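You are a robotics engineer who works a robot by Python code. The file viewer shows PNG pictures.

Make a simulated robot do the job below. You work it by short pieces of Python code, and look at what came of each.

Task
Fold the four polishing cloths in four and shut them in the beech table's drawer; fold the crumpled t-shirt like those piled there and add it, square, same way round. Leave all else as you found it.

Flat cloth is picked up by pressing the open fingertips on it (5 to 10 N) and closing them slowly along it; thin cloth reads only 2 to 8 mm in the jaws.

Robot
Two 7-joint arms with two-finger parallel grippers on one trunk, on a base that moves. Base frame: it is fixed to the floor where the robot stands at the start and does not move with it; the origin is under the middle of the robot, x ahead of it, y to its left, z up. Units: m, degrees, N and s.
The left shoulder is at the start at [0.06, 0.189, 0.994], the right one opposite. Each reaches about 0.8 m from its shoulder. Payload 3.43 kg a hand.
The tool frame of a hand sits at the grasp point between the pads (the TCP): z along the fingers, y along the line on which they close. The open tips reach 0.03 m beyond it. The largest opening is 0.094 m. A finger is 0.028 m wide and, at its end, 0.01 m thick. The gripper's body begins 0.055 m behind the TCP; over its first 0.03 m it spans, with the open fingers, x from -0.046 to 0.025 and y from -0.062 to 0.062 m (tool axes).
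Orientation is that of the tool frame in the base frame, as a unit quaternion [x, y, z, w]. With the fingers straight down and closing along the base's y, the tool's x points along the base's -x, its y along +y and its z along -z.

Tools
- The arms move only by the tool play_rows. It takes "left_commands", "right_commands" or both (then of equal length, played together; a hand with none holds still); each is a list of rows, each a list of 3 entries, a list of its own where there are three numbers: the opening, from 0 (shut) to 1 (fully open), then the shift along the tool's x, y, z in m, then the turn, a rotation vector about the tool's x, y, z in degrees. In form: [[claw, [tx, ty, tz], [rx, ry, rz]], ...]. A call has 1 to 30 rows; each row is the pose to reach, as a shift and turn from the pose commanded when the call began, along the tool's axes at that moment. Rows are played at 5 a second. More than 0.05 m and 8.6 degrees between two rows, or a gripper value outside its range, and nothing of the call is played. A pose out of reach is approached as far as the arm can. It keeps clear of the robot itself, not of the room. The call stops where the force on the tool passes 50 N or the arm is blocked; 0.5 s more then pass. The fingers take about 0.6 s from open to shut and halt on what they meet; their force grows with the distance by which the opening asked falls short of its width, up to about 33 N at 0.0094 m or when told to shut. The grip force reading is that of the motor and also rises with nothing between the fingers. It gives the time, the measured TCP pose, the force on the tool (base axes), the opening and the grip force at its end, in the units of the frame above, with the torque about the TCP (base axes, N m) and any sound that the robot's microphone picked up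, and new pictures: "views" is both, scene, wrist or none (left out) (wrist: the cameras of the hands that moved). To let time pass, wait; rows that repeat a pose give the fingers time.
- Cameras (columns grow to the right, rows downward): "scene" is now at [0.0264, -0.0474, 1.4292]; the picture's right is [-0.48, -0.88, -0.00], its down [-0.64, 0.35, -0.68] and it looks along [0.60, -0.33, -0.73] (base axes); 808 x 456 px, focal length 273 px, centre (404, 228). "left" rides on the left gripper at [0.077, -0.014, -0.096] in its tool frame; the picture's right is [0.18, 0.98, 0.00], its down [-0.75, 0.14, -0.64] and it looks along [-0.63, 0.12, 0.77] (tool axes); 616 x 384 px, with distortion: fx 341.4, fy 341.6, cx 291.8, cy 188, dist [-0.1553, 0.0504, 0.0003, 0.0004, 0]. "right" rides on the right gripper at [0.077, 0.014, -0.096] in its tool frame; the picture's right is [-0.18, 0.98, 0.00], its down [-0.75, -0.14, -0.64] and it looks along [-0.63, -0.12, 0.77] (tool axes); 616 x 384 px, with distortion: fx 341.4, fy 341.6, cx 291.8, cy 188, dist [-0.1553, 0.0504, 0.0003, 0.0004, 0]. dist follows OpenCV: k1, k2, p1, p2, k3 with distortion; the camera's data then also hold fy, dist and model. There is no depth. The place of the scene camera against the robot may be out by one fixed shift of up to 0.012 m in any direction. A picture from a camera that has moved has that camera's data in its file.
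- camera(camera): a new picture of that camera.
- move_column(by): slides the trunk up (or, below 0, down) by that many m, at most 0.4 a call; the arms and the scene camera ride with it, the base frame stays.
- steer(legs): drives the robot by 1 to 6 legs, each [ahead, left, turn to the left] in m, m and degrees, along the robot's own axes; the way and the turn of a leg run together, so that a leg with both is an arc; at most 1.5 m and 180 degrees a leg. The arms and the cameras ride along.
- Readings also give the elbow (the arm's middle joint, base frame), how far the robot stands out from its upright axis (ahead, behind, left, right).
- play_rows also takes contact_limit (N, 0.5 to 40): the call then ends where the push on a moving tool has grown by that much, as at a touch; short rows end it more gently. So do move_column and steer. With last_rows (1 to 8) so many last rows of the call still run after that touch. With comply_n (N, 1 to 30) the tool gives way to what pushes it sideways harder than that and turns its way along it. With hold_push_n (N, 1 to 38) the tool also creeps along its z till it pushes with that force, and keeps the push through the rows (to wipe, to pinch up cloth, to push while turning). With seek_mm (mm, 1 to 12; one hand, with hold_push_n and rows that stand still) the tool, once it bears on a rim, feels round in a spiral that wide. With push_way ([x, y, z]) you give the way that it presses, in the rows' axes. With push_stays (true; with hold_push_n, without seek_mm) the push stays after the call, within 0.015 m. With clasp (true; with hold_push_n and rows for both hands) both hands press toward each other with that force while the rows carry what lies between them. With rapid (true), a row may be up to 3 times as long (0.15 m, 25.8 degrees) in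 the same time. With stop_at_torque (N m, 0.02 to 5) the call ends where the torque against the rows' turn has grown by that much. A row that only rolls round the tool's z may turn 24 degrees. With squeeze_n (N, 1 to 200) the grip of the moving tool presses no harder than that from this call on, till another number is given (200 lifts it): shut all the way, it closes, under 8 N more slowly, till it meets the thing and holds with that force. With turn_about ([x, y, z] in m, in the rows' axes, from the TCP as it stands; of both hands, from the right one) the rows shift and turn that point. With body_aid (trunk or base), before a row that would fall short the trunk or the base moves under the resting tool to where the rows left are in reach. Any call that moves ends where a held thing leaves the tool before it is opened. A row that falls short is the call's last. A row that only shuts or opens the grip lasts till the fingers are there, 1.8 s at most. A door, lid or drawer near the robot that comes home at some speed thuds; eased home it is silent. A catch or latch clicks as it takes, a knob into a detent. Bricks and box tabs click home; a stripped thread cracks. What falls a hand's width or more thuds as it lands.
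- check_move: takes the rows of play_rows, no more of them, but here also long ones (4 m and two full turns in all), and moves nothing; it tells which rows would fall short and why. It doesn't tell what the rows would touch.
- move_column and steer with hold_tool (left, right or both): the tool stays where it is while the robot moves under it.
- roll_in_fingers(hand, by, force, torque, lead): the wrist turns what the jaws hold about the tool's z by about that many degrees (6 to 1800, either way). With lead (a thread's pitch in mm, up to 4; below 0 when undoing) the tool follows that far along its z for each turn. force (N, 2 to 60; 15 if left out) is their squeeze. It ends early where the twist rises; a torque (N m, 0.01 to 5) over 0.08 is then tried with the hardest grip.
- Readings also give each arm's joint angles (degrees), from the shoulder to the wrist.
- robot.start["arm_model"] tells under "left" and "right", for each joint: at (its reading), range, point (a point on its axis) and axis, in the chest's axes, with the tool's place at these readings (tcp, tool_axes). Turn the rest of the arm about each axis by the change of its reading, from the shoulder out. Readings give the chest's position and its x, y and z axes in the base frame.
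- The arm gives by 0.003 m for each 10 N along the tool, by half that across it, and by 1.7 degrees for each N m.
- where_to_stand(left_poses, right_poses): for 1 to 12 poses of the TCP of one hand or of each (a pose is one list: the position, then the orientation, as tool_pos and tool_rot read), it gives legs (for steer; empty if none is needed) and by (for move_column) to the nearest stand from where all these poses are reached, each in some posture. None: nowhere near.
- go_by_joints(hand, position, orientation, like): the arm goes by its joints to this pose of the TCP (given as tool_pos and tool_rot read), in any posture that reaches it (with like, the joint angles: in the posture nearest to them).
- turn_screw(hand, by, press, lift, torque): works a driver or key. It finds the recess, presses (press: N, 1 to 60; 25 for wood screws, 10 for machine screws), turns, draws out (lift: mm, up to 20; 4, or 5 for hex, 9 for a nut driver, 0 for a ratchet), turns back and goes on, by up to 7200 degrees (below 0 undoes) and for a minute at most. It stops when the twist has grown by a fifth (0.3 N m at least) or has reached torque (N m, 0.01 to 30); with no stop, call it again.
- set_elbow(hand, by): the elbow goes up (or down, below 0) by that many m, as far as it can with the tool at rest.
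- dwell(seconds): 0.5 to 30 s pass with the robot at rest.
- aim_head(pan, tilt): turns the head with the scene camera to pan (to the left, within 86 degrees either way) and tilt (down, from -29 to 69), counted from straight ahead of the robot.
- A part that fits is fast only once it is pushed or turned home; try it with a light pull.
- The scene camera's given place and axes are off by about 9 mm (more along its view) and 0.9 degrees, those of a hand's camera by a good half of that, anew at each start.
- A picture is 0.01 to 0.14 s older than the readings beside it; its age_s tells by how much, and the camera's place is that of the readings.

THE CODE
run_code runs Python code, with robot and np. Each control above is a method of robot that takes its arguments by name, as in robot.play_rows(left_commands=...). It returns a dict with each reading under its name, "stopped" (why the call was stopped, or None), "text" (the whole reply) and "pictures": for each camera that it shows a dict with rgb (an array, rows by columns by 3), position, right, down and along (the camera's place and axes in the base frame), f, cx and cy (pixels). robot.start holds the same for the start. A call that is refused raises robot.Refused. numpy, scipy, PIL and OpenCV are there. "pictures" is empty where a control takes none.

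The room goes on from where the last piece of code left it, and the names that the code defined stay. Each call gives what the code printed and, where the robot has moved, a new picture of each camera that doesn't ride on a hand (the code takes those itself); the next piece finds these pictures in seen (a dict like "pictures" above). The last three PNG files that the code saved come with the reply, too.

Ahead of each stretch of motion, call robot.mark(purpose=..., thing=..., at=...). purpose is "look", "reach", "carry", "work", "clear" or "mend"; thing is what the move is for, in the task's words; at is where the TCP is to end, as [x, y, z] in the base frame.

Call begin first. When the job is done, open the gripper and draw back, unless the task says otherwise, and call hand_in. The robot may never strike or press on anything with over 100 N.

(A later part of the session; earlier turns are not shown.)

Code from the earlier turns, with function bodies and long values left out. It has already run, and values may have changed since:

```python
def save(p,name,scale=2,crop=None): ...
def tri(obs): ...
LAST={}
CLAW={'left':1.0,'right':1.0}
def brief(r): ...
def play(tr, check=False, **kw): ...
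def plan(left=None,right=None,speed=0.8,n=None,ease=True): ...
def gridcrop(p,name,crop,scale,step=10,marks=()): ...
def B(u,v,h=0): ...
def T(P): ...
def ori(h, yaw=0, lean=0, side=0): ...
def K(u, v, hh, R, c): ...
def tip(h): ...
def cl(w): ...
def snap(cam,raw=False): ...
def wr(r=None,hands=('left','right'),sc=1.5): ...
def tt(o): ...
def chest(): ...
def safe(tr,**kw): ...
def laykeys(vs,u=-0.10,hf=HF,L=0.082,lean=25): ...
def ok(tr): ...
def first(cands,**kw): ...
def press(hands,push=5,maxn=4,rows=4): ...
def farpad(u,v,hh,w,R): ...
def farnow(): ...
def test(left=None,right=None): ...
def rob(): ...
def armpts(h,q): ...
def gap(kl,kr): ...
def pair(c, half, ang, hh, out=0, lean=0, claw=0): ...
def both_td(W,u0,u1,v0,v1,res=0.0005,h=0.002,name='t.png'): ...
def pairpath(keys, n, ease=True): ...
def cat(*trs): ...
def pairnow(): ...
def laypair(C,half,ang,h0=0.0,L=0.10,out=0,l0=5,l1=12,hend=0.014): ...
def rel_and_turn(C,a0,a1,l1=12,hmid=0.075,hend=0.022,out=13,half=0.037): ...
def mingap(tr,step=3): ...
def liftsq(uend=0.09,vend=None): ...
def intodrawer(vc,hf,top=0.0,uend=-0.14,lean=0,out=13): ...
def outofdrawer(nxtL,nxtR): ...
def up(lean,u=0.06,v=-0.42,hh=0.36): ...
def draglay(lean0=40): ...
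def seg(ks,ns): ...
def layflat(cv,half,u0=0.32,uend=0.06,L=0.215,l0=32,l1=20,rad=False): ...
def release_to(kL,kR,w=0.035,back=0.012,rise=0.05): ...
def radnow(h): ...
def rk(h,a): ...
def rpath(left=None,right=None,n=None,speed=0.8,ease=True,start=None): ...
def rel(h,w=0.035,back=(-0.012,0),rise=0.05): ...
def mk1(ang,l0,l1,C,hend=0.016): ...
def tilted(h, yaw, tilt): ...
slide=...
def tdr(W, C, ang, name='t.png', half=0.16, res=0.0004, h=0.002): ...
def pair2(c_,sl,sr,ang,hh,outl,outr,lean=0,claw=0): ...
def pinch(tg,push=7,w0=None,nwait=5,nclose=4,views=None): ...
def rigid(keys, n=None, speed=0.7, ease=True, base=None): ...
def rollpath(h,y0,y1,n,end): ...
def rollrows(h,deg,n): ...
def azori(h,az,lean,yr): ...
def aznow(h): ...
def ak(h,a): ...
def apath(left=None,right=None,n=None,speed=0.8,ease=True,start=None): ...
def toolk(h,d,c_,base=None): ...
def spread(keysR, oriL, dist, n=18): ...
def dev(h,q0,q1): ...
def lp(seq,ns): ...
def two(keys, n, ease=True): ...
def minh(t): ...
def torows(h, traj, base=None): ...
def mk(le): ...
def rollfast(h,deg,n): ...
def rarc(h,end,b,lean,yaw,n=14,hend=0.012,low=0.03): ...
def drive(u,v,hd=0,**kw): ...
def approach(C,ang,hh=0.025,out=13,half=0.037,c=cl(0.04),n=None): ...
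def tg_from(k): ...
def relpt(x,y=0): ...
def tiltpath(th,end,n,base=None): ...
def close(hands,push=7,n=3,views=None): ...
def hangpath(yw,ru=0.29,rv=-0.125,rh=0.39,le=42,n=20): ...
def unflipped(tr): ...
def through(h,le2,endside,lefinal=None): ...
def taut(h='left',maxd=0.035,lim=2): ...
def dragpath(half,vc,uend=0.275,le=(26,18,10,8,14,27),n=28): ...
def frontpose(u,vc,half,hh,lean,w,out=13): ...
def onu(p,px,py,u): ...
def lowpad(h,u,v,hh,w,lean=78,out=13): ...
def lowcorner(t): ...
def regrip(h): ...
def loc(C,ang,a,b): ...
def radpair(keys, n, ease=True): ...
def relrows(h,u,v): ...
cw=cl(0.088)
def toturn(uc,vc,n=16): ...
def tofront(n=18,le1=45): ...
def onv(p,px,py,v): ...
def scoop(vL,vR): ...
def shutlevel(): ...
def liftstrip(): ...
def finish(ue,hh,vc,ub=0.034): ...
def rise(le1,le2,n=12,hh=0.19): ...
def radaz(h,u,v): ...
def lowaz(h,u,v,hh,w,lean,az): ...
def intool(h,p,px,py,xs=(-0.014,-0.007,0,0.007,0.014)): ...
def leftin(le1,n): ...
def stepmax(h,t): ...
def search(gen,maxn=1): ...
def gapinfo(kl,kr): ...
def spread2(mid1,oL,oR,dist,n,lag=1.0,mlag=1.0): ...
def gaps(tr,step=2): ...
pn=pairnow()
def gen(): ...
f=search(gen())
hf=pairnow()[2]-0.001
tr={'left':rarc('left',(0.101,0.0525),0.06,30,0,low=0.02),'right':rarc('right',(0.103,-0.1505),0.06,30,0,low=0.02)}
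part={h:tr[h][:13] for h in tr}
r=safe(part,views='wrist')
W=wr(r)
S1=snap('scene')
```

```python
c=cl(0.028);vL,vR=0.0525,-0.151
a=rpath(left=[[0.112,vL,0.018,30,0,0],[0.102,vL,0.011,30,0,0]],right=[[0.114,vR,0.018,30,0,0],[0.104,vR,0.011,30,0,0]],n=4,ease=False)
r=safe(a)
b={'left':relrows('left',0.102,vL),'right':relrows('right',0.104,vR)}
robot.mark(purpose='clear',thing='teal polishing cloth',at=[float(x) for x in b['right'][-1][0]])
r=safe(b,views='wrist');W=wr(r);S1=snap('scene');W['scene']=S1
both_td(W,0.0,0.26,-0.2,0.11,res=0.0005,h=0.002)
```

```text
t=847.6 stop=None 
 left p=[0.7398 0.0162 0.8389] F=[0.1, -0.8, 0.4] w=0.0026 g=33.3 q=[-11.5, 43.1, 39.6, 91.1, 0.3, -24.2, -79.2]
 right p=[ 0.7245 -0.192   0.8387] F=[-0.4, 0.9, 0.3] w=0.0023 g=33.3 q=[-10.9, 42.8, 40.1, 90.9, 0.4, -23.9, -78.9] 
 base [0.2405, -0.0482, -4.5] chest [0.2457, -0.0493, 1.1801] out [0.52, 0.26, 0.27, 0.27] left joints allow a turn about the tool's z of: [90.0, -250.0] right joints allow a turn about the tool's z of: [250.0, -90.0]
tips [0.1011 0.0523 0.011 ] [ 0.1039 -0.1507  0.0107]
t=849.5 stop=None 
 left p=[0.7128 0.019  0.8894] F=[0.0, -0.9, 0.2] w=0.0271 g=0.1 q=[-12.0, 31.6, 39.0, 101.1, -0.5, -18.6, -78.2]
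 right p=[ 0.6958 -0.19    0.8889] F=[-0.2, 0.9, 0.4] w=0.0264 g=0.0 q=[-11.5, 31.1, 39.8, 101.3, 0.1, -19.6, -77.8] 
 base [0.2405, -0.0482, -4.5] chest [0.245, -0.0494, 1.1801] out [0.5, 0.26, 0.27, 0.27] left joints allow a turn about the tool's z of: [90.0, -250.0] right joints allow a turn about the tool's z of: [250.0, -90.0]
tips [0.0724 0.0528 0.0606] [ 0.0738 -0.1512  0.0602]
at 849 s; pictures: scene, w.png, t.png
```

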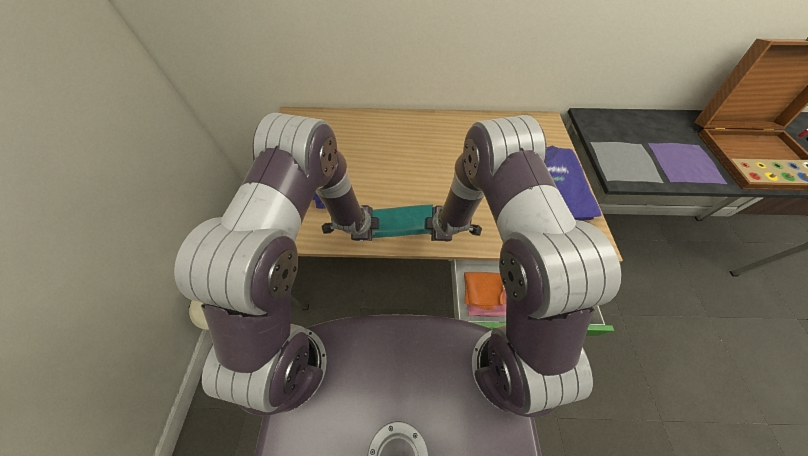

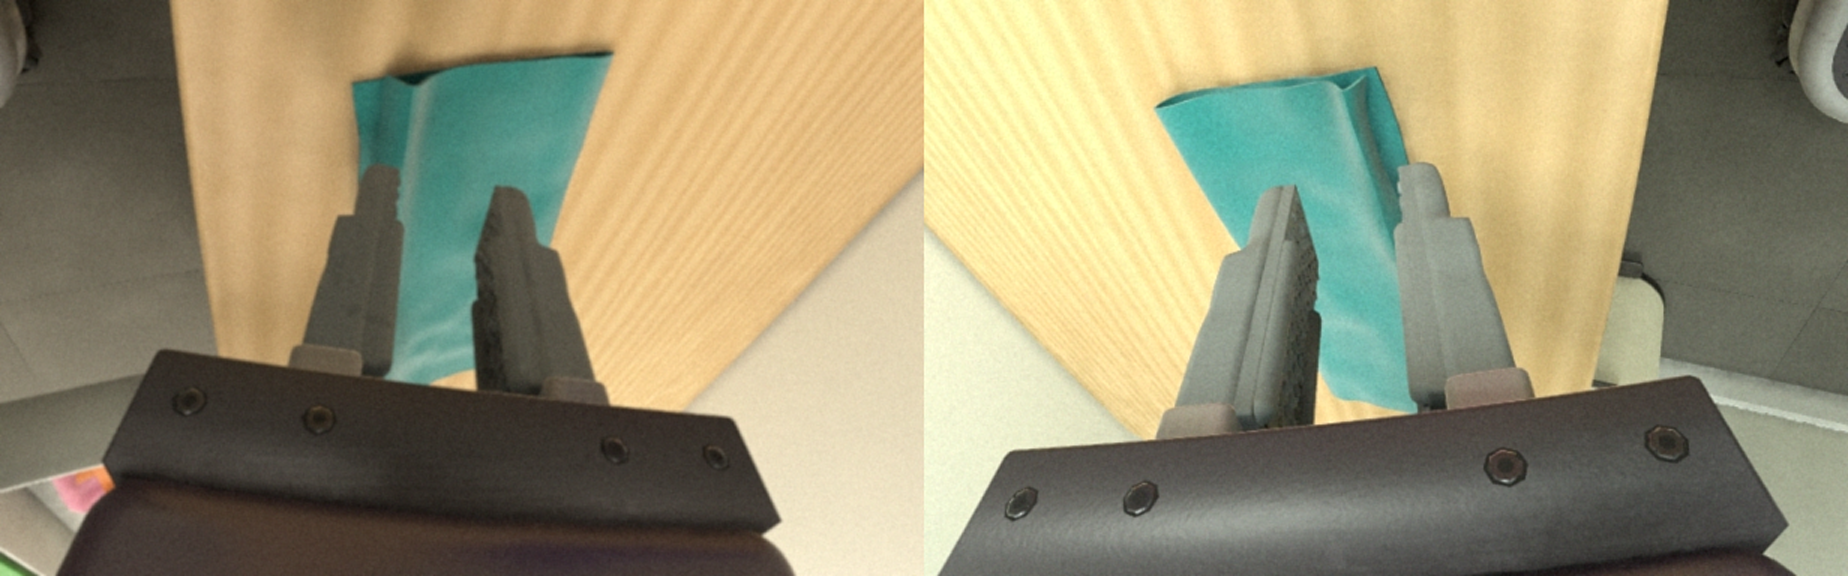

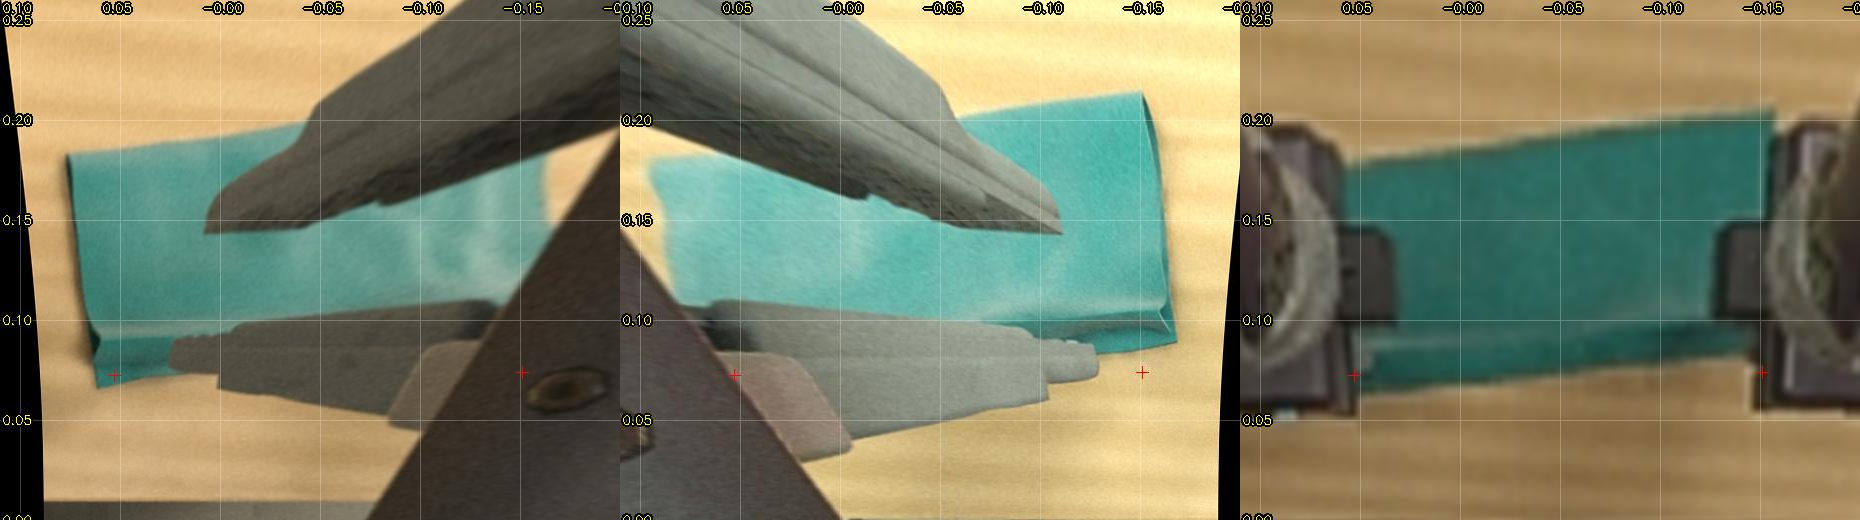

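```python
def toturn(uc,vc,yw,n=16):
    return rpath(right=[[0.10,-0.10,0.07,14,yw/2,cl(0.06)],[uc-0.003,vc,0.04,3,yw+4,cw],[uc,vc,0.010,0,yw,cw]],left=[[0.04,0.10,0.10,36,0,cl(0.04)],[0.03,0.12,0.11,42,0,cl(0.05)]],n=n)
tr=toturn(0.136,-0.046,-83);print(mingap(tr))
robot.mark(purpose='reach',thing='teal polishing cloth (turn the strip)',at=[float(x) for x in tr['right'][-1][0]])
r=first([tr,toturn(0.136,-0.046,-83,20)])
robot.mark(purpose='work',thing='teal polishing cloth (turn the strip)',at=[float(x) for x in B(0.092,-0.05,0.033)])
R=ori('right',-83)
r=play({'right':[K(0.136,-0.046,hh,R,cw) for hh in (0.006,0.003,0.002)]},hold_push_n=5)
if r['right_wrist_force'][2]<3.2: r=press(['right'],push=5)
print(tip('right'),r['right_wrist_force'])
tr=slide([(0.132,-0.048,-45),(0.12,-0.05,-8),(0.091,-0.05,0)],15)
r=play(tr,hold_push_n=4.5,views='wrist');brief(r);print(tip('right'))
W=wr(r);W['left']=snap('left');S1=snap('scene');W['scene']=S1
both_td(W,-0.06,0.26,-0.17,0.07,res=0.0005,h=0.003)
```

```text
0.099
variant 0
t=853.2 stop=None 
 left p=[0.6692 0.0891 0.934 ] F=[0.0, -0.9, 0.4] w=0.0479 g=0.1 q=[-3.1, 17.3, 50.6, 117.5, -0.3, -47.7, -87.4]
 right p=[ 0.7806 -0.0885  0.8419] F=[-0.4, 0.8, 0.4] w=0.0884 g=0.1 q=[-21.5, 68.4, 12.5, 58.1, 0.2, 41.0, 15.1] 
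 base [0.2405, -0.0482, -4.5] chest [0.2453, -0.0487, 1.1802] out [0.59, 0.26, 0.28, 0.27] left joints allow a turn about the tool's z of: [80.0, -260.0] right joints allow a turn about the tool's z of: [150.0, -180.0]
tips [0.0297 0.1206 0.1097] [ 0.1359 -0.0456  0.0099]
[ 0.1366 -0.0458  0.0009] [-1.3, 1.3, 9.4]
t=858.0 stop=None 
 left p=[0.6696 0.0891 0.9338] F=[0.3, -1.0, 0.7] w=0.0479 g=0.0 q=[-3.2, 17.4, 50.6, 117.4, -0.3, -47.6, -87.4]
 right p=[ 0.7361 -0.0886  0.8332] F=[-0.1, 1.3, 5.1] w=0.0874 g=0.5 q=[-23.2, 60.1, 20.1, 68.7, 0.0, 30.8, -65.7] 
 base [0.2405, -0.0482, -4.5] chest [0.2449, -0.0487, 1.1801] out [0.55, 0.26, 0.28, 0.27] right joints allow a turn about the tool's z of: [230.0, -100.0]
[ 0.0919 -0.0496  0.0012]
at 859 s; pictures: scene, w.png, t.png
```

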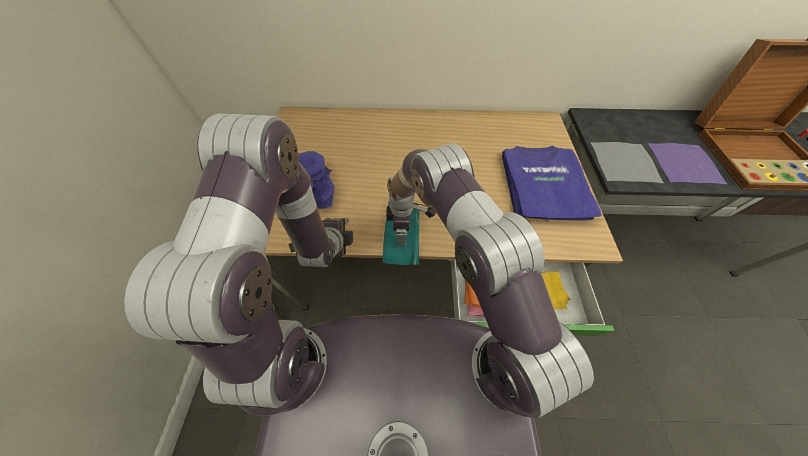

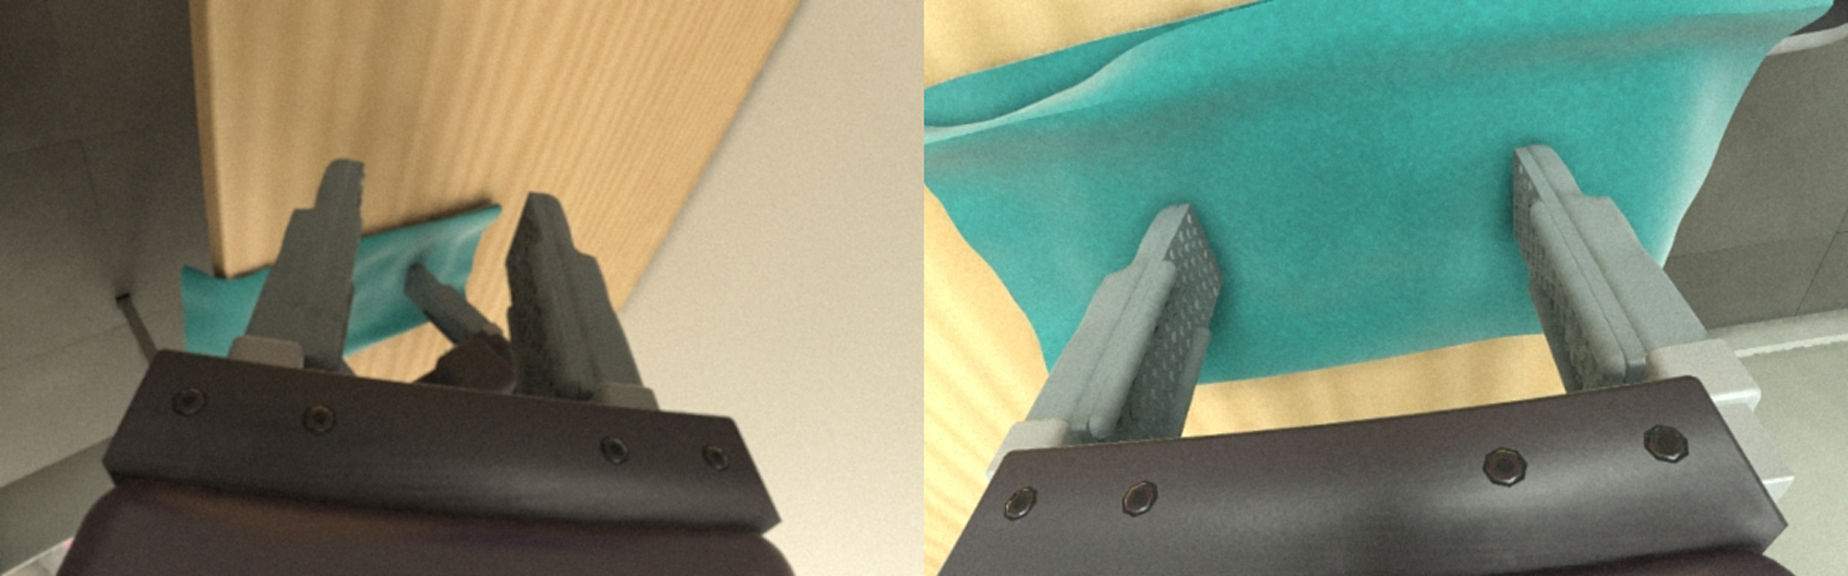

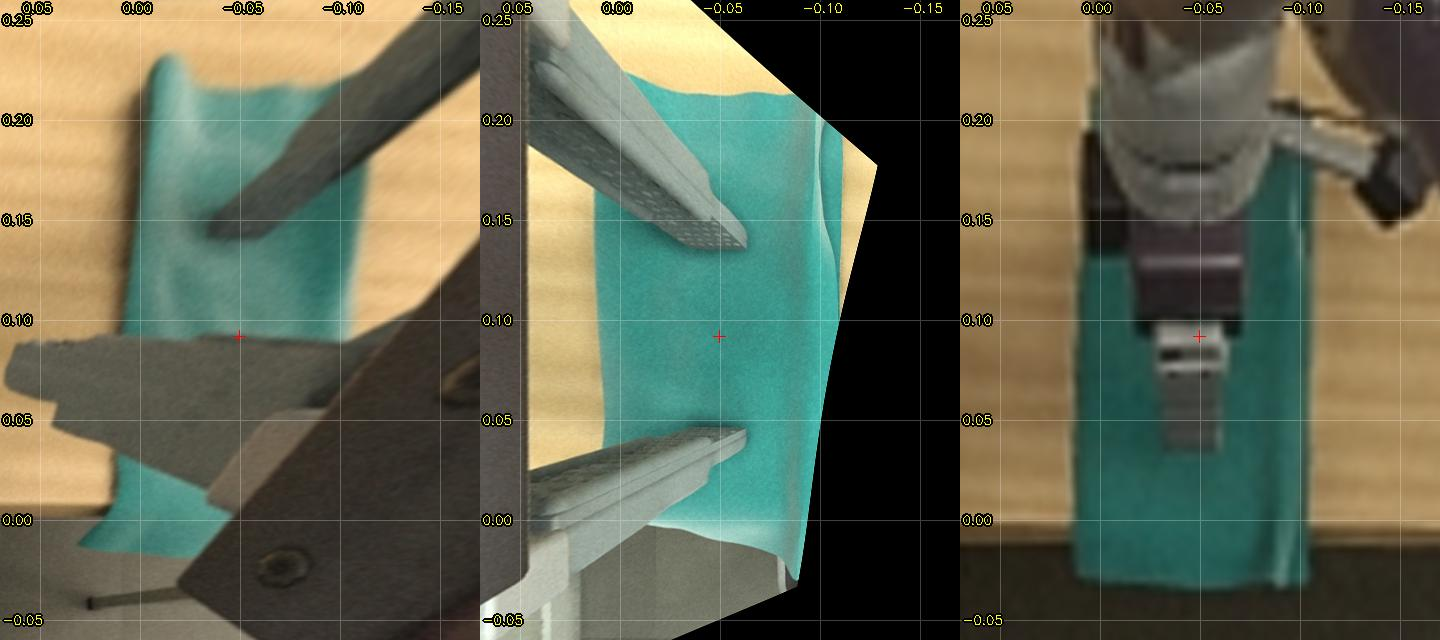

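```python
robot.mark(purpose='reach',thing='teal polishing cloth',at=[float(x) for x in B(-0.07,-0.09,0.0)])
tr=rpath(right=[[0.092,-0.052,0.03,2,0,cw],[0.08,-0.09,0.08,18,0,cl(0.06)]],n=6)
r=safe(tr)
r=drive(-0.525,-0.046)
vL,vR=-0.003,-0.087
kR=[rk('right',[-0.065,-0.095,0.05,45,0,cl(0.05)]),lowpad('right',-0.045,vR,-0.031,0.055)]
kL=[rk('left',[-0.08,0.04,0.04,62,0,cl(0.05)]),lowpad('left',-0.045,vL,-0.031,0.055)]
r=first([plan(left=kL,right=kR,n=14),plan(left=kL,right=kR,n=18)],views='wrist');W=wr(r);S1=snap('scene');gridcrop(S1,'s.png',(360,160,450,260),9,marks=[B(*tip('left')),B(*tip('right'))])
```

```text
t=860.3 stop=None 
 left p=[0.6697 0.0889 0.9338] F=[0.1, -1.1, 0.6] w=0.0479 g=0.0 q=[-3.2, 17.4, 50.6, 117.4, -0.3, -47.5, -87.4]
 right p=[ 0.7107 -0.1305  0.9089] F=[-0.6, 0.8, 0.1] w=0.0594 g=0.0 q=[-19.0, 33.3, 32.2, 94.5, 0.7, 2.0, -70.8] 
 base [0.2405, -0.0482, -4.5] chest [0.2449, -0.049, 1.18] out [0.52, 0.26, 0.28, 0.27] right joints allow a turn about the tool's z of: [360.0, -260.0]
tips [0.0301 0.1205 0.1095] [ 0.0787 -0.0905  0.0784]
stopped None rob [-0.5245 -0.0494  0.7   ]
variant 0
t=865.4 stop=None 
 left p=[ 0.5809 -0.0223  0.8042] F=[-0.2, -0.6, 0.4] w=0.0538 g=0.1 q=[-26.0, 66.9, 61.4, 65.0, 11.7, -91.6, -84.2]
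 right p=[ 0.5732 -0.119   0.8044] F=[-0.9, 0.7, -0.1] w=0.0541 g=0.0 q=[-25.4, 67.6, 60.1, 66.8, 12.9, -92.8, -84.0] 
 base [0.1224, -0.0346, -4.3] chest [0.1266, -0.0326, 1.1801] out [0.49, 0.25, 0.28, 0.28] left joints allow a turn about the tool's z of: [80.0, -250.0] right joints allow a turn about the tool's z of: [250.0, -90.0]
tips [-0.0401 -0.0039 -0.0038] [-0.0393 -0.0875 -0.0036]
at 865 s; pictures: scene, w.png, s.png
```

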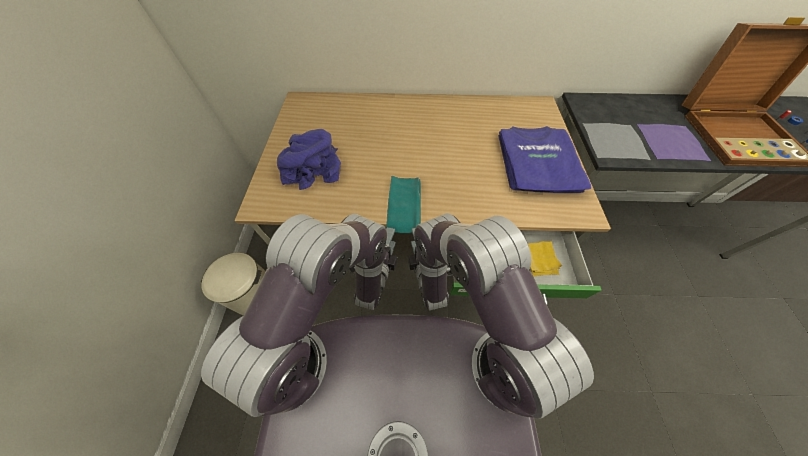

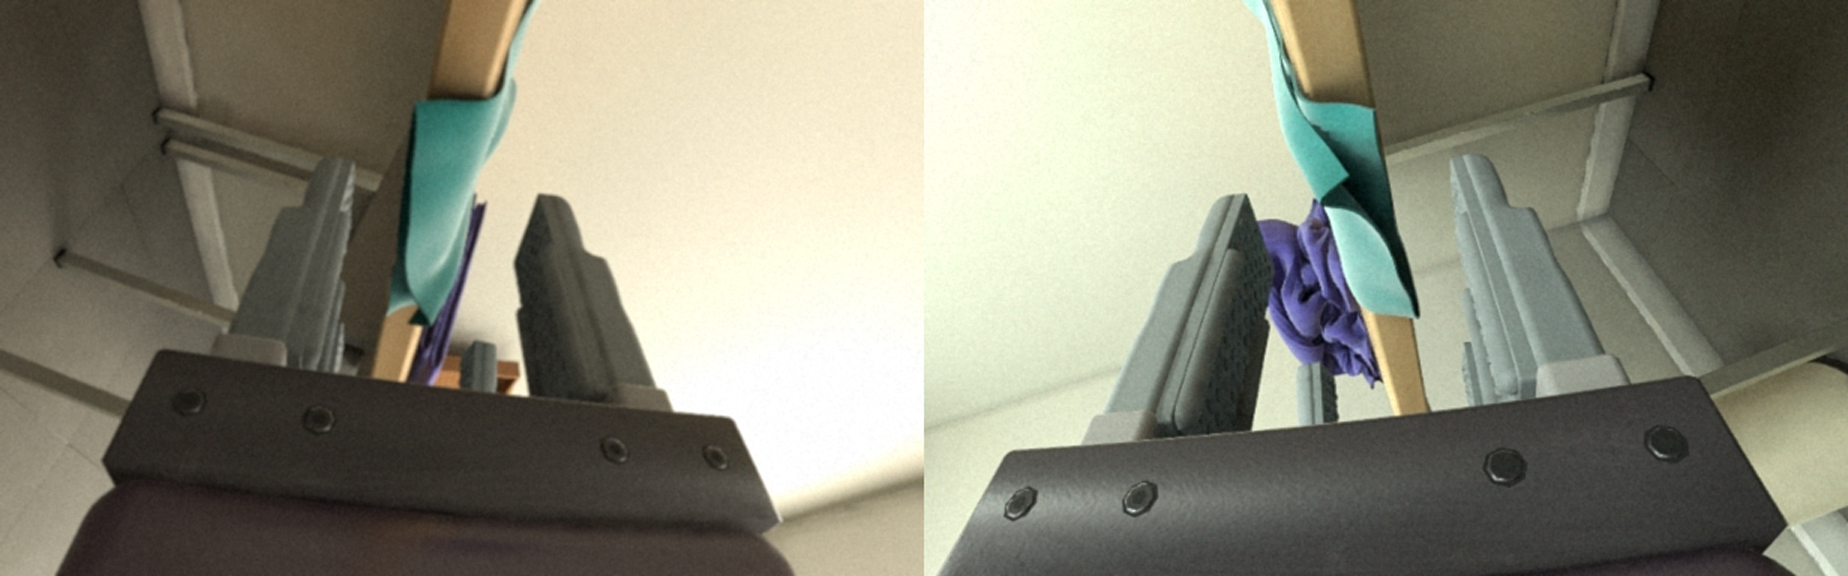

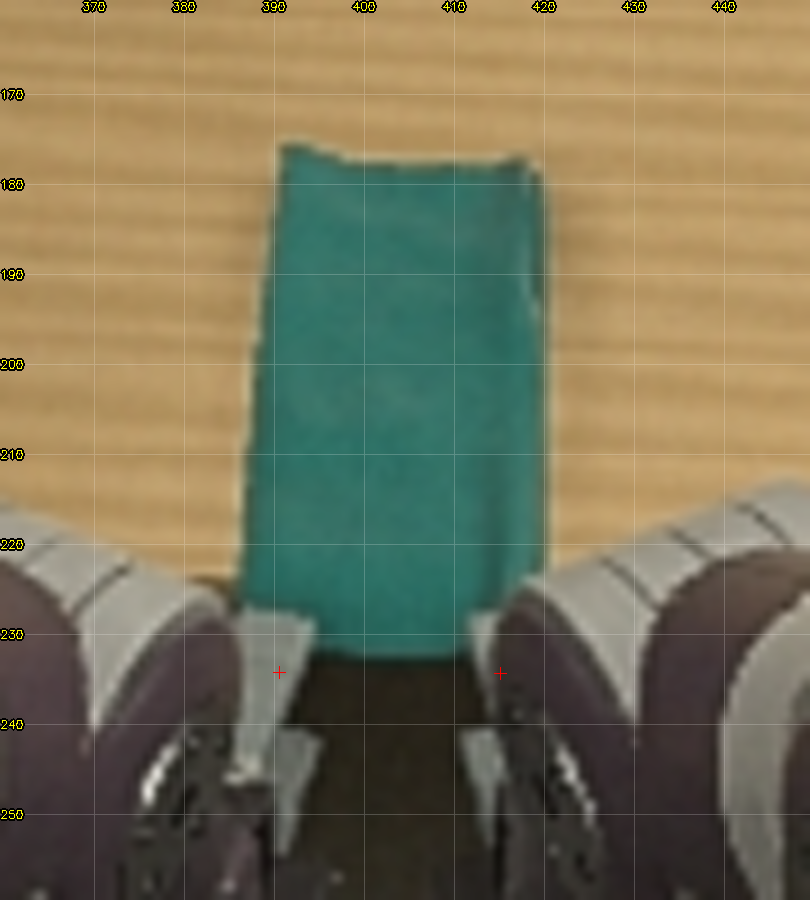

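```python
for nm,a,b in [('R low',(1373,108),(388,316)),('R up',(1322,200),(432,323)),('L',(1417,318),(415,102))]:
    X,e=tri([(W['right'],(a[0]-924)/1.5,a[1]/1.5),(W['left'],b[0]/1.5,b[1]/1.5)]);print(nm,T(X),e)
print([onv(W['left'],x/1.5,y/1.5,v) for x,y,v in[(415,102,0.012),(410,150,-0.008),(400,240,-0.06),(500,95,0.012)]])
print([onv(W['right'],(x-924)/1.5,y/1.5,v) for x,y,v in[(1373,108,-0.105),(1392,200,-0.065),(1305,100,-0.105)]])
```

```text
R low [-0.018  -0.1048 -0.0157] [array([-5.9,  1.3]), array([-3.6, -0.7])]
R up [-0.0271 -0.0845  0.0056] [array([-3.6,  1.2]), array([-2.6, -0.8])]
L [-0.0168  0.0109 -0.0196] [array([-1.2,  0.2]), array([-1.8, -0.4])]
[array([-0.0183,  0.012 , -0.0185]), array([-0.0158, -0.008 , -0.0176]), array([-0.0091, -0.06  , -0.0159]), array([-0.0001,  0.012 ,  0.005 ])]
[array([-0.0187, -0.105 , -0.0183]), array([-0.0161, -0.065 , -0.0191]), array([-0.0036, -0.105 , -0.0004])]
at 865 s; pictures: none, as the robot has not moved
```

```python
vR=-0.087
P=[(-0.03,-0.030,.054),(-0.016,-0.029,.053),(-0.006,-0.028,.052),(-0.007,-0.022,.046),(-0.011,-0.016,.039),(-0.015,-0.009,.031),(-0.017,-0.003,.025),(-0.012,-0.002,.023),(-0.006,-0.002,.022)]
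tr={h:[lowpad(h,u,v,hh,w) for u,hh,w in P] for h,v in(('left',vL),('right',vR))}
robot.mark(purpose='reach',thing='teal polishing cloth',at=[float(x) for x in tr['right'][-1][0]])
r=safe(tr,views='wrist');W=wr(r)
```

```text
t=867.6 stop=None 
 left p=[ 0.6177 -0.0243  0.8173] F=[0.0, -0.8, 0.8] w=0.0198 g=0.1 q=[-21.9, 64.5, 58.5, 65.0, 7.3, -86.2, -86.4]
 right p=[ 0.6086 -0.1209  0.817 ] F=[-0.7, 0.9, 0.2] w=0.0201 g=0.1 q=[-21.6, 65.2, 57.3, 66.8, 8.7, -87.6, -85.8] 
 base [0.1224, -0.0346, -4.3] chest [0.1268, -0.0325, 1.1801] out [0.52, 0.25, 0.27, 0.27] left joints allow a turn about the tool's z of: [80.0, -260.0] right joints allow a turn about the tool's z of: [260.0, -80.0]
tips [-0.0033 -0.0028  0.0091] [-0.0039 -0.0861  0.0089]
at 868 s; pictures: scene, w.png
```

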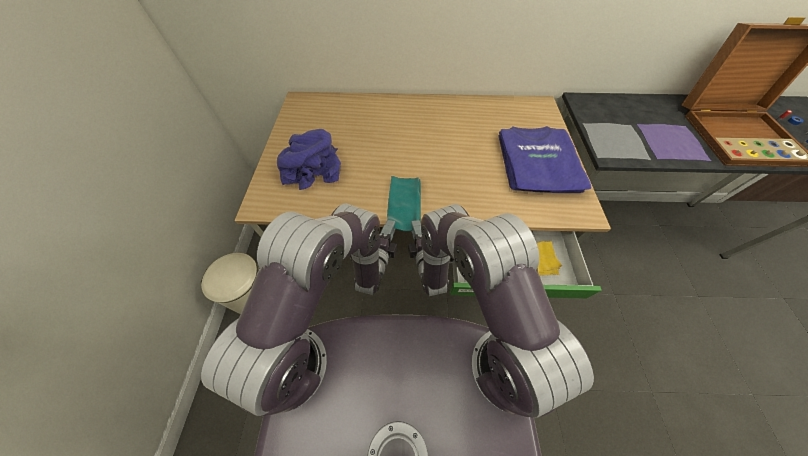

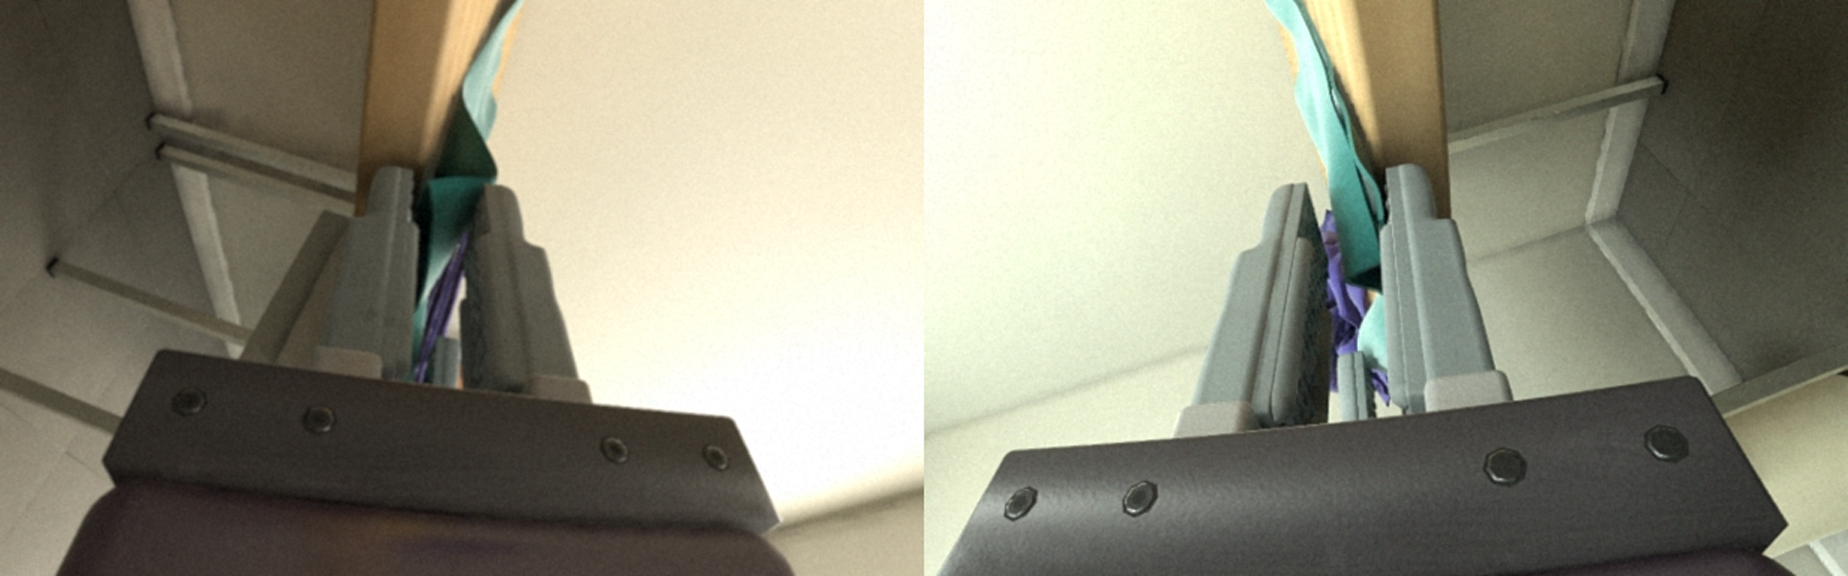

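```python
P=[(-0.011,-0.003,.028),(-0.012,-0.010,.036),(-0.010,-0.018,.044),(-0.007,-0.025,.05),(-0.004,-0.027,.05),(-0.0035,-0.022,.046)]
tr={'left':[lowpad('left',u,vL-0.001,hh,w) for u,hh,w in P]}
robot.mark(purpose='mend',thing='teal polishing cloth',at=[float(x) for x in tr['left'][-1][0]])
r=safe(tr,views='wrist');W=wr()
```

```text
t=869.3 stop=None 
 left p=[ 0.622  -0.0261  0.8079] F=[-0.2, -0.7, 0.5] w=0.0449 g=0.0 q=[-22.3, 67.3, 57.3, 62.5, 8.2, -85.4, -86.5]
 right p=[ 0.6084 -0.121   0.817 ] F=[-0.8, 1.1, 0.3] w=0.0201 g=0.1 q=[-21.6, 65.2, 57.3, 66.8, 8.7, -87.6, -85.8] 
 base [0.1224, -0.0346, -4.3] chest [0.1267, -0.0325, 1.18] out [0.53, 0.25, 0.27, 0.27] left joints allow a turn about the tool's z of: [80.0, -260.0]
tips [ 0.0012 -0.004  -0.0002] [-0.0041 -0.0863  0.0088]
at 869 s; pictures: scene, w.png
```

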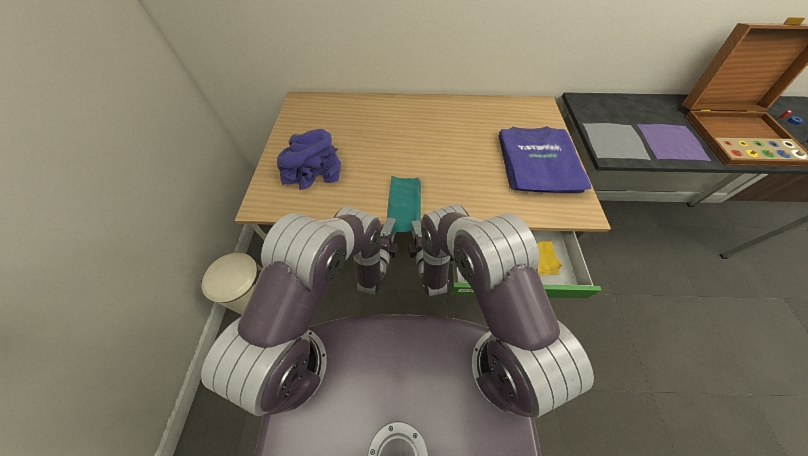

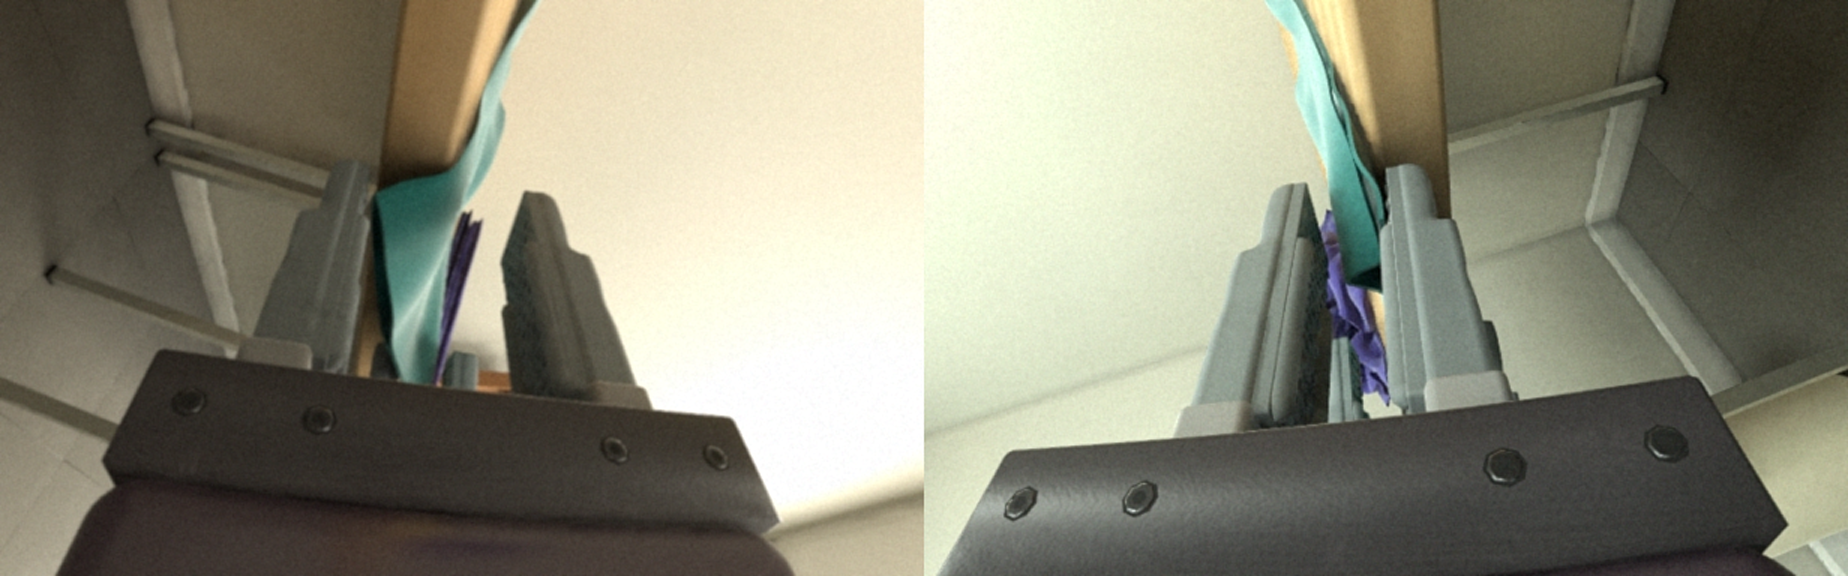

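```python
import inspect
W=wr(sc=1.5); s=snap('scene'); save(s,'s.png',2)
print(tip('left'),tip('right'),LAST['left_width'],LAST['right_width'],CLAW)
```

```text
[ 0.0012 -0.004  -0.0002] [-0.0041 -0.0863  0.0088] 0.0449 0.0201 {'left': 0.47567567567567565, 'right': 0.21621621621621617}
at 869 s; pictures: w.png, s.png
```

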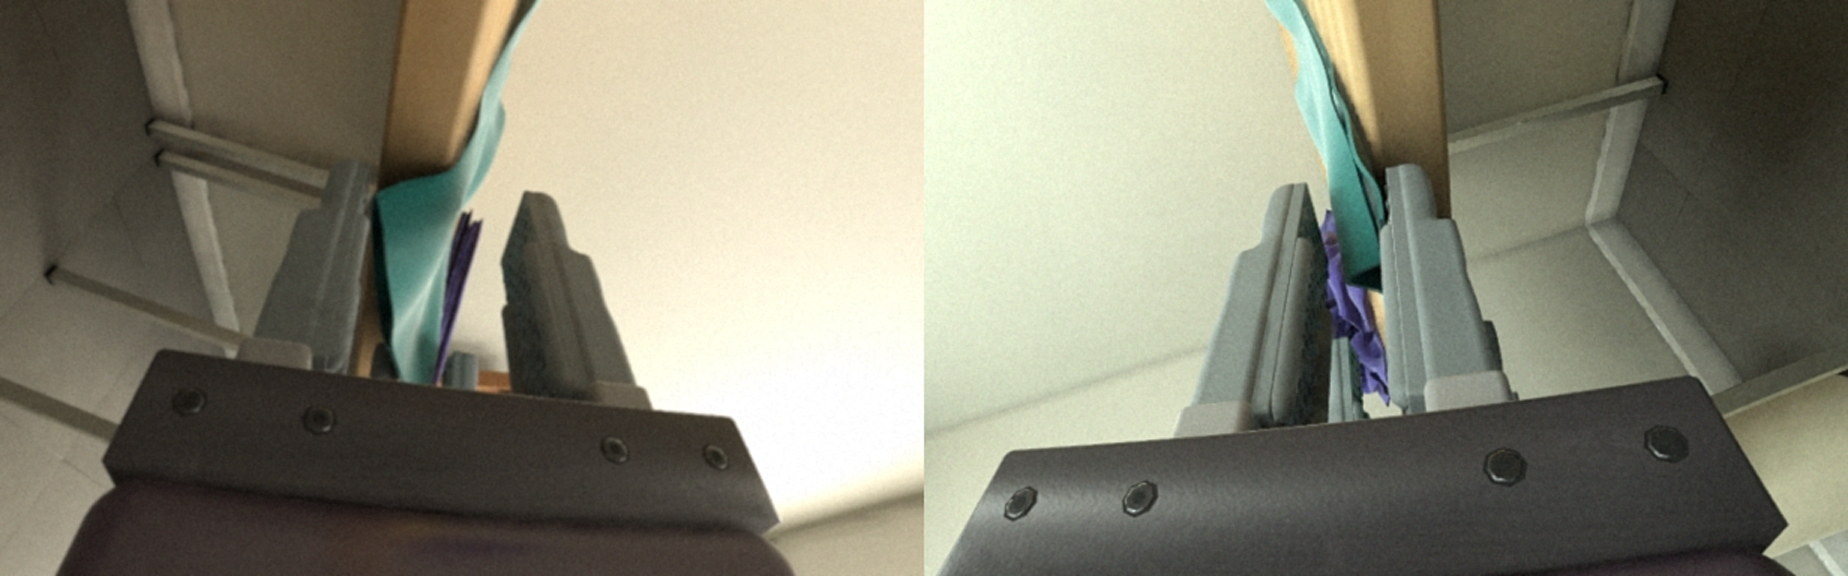

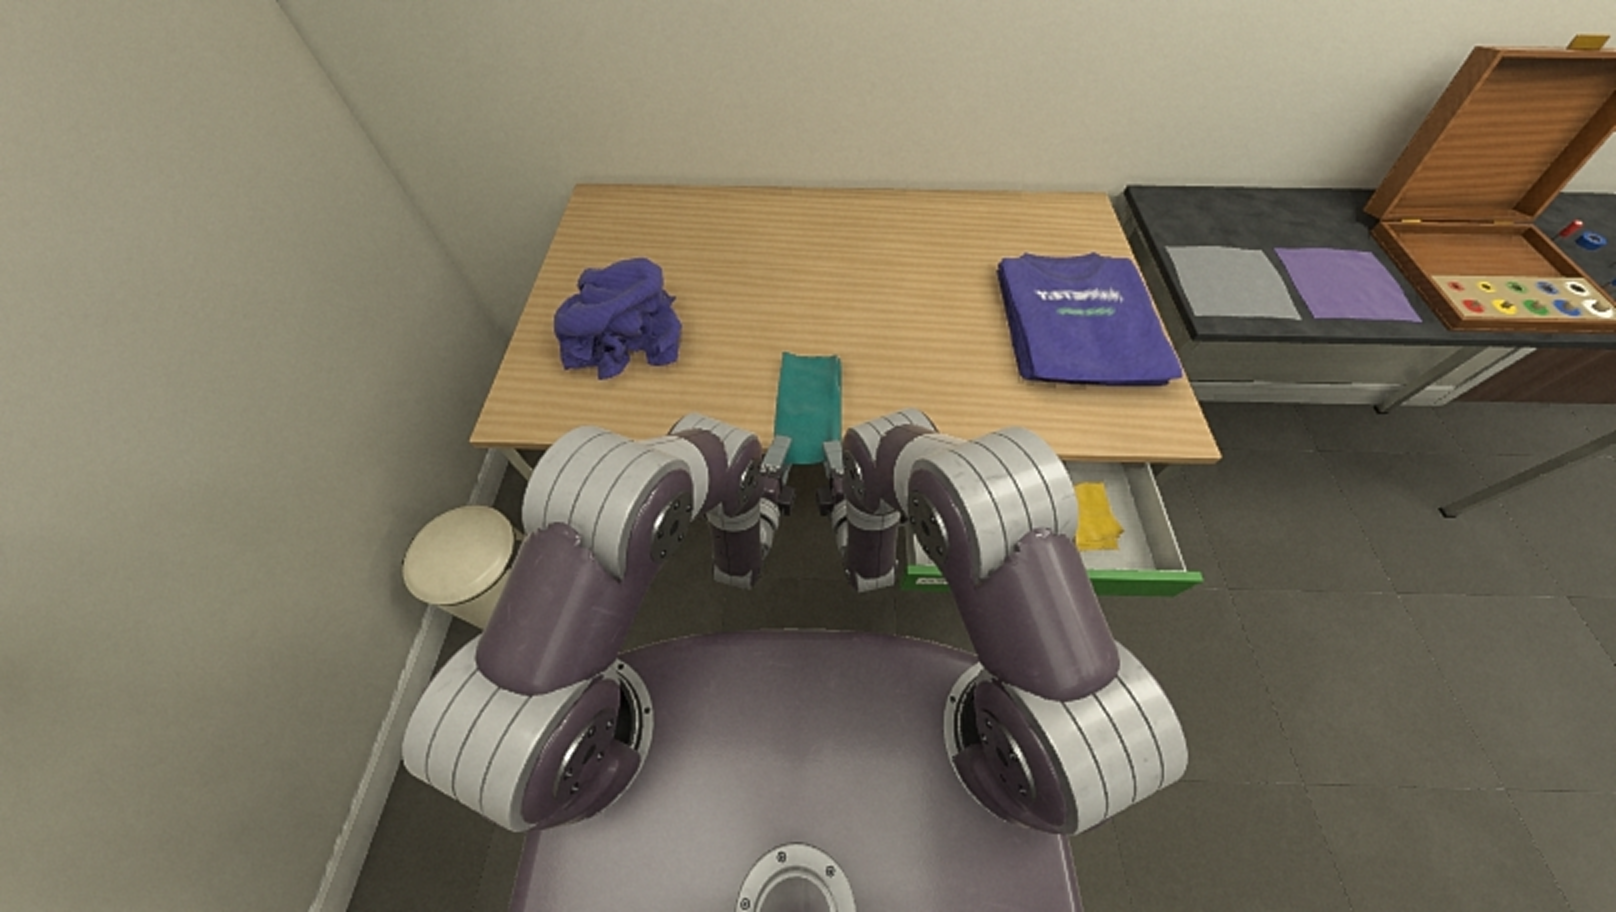

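```python
robot.mark(purpose='reach',thing='teal polishing cloth',at=[float(x) for x in lowpad('left',-0.015,-0.004,-0.002,.022)[0]])
tr={'left':[lowpad('left',-0.005,-0.004,-0.019,.043),lowpad('left',-0.007,-0.004,-0.016,.039),lowpad('left',-0.0095,-0.004,-0.0125,.035),lowpad('left',-0.012,-0.004,-0.009,.03),lowpad('left',-0.0135,-0.004,-0.0055,.026),lowpad('left',-0.0145,-0.004,-0.002,.022)]}
r=safe(tr)
W=wr(sc=1.5)
```

```text
t=871.0 stop=None 
 left p=[ 0.609  -0.0251  0.817 ] F=[0.0, -0.8, 0.5] w=0.0198 g=0.0 q=[-23.5, 64.6, 59.4, 65.3, 9.4, -87.7, -86.0]
 right p=[ 0.6084 -0.121   0.817 ] F=[-0.8, 0.9, 0.3] w=0.0201 g=0.0 q=[-21.6, 65.2, 57.3, 66.8, 8.7, -87.6, -85.8] 
 base [0.1224, -0.0346, -4.3] chest [0.1267, -0.0325, 1.18] out [0.52, 0.25, 0.28, 0.27] left joints allow a turn about the tool's z of: [80.0, -260.0]
tips [-0.0118 -0.0041  0.009 ] [-0.0041 -0.0863  0.0088]
at 871 s; pictures: scene, w.png
```

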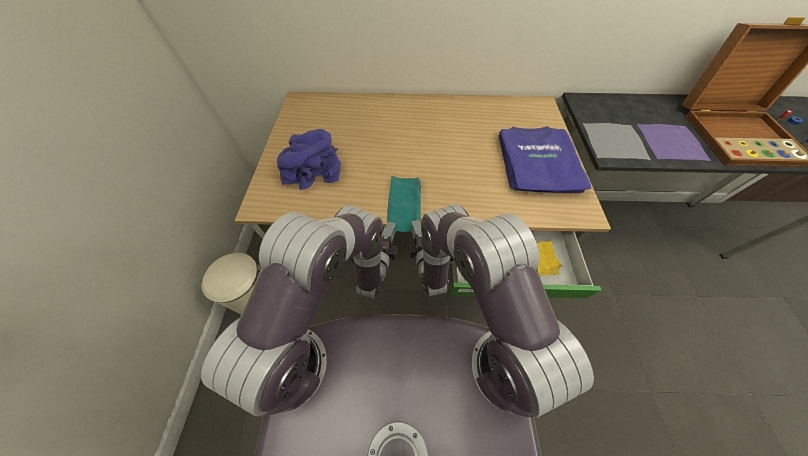

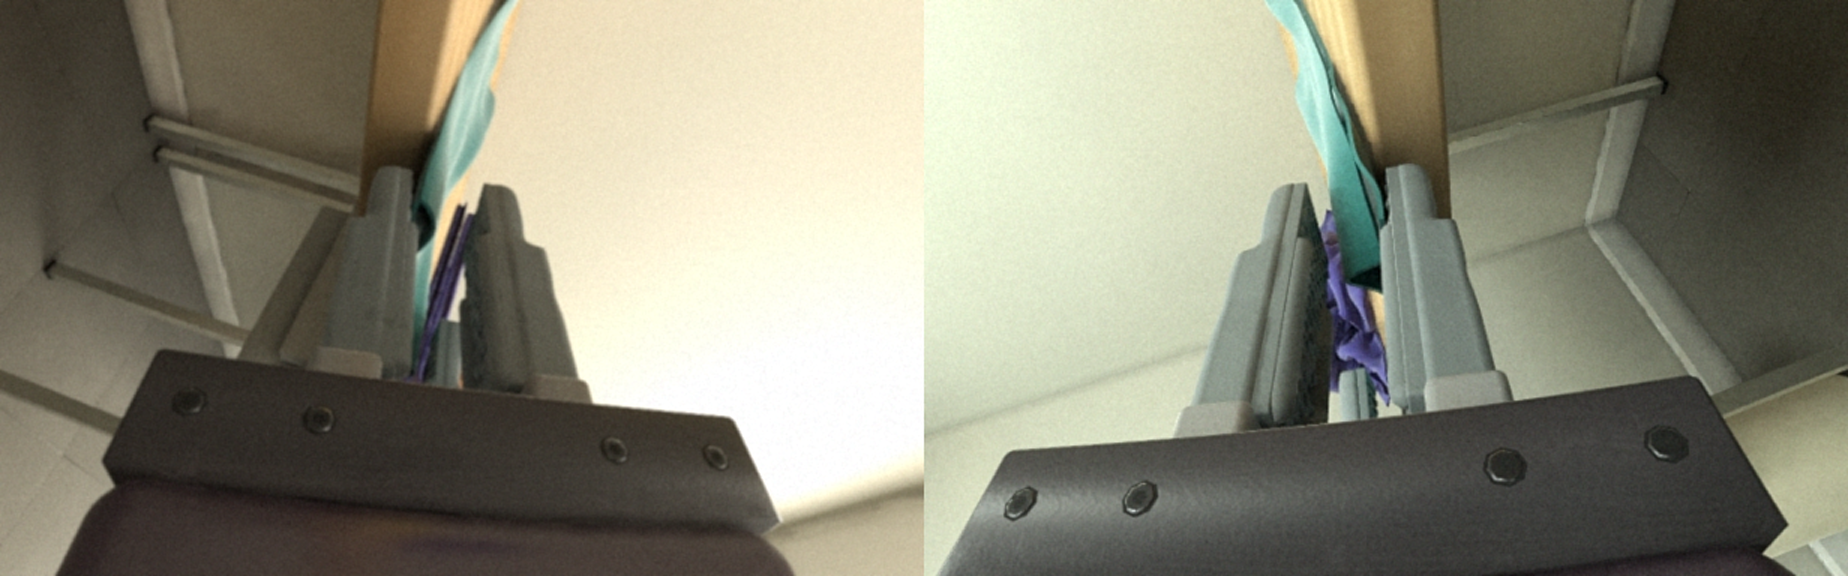

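```python
save(W['left'],'a.png',6,crop=(220,70,380,260))
s=snap('scene'); save(s,'s.png',8,crop=(365,170,445,260))
```

```text
at 871 s; pictures: a.png, s.png
```

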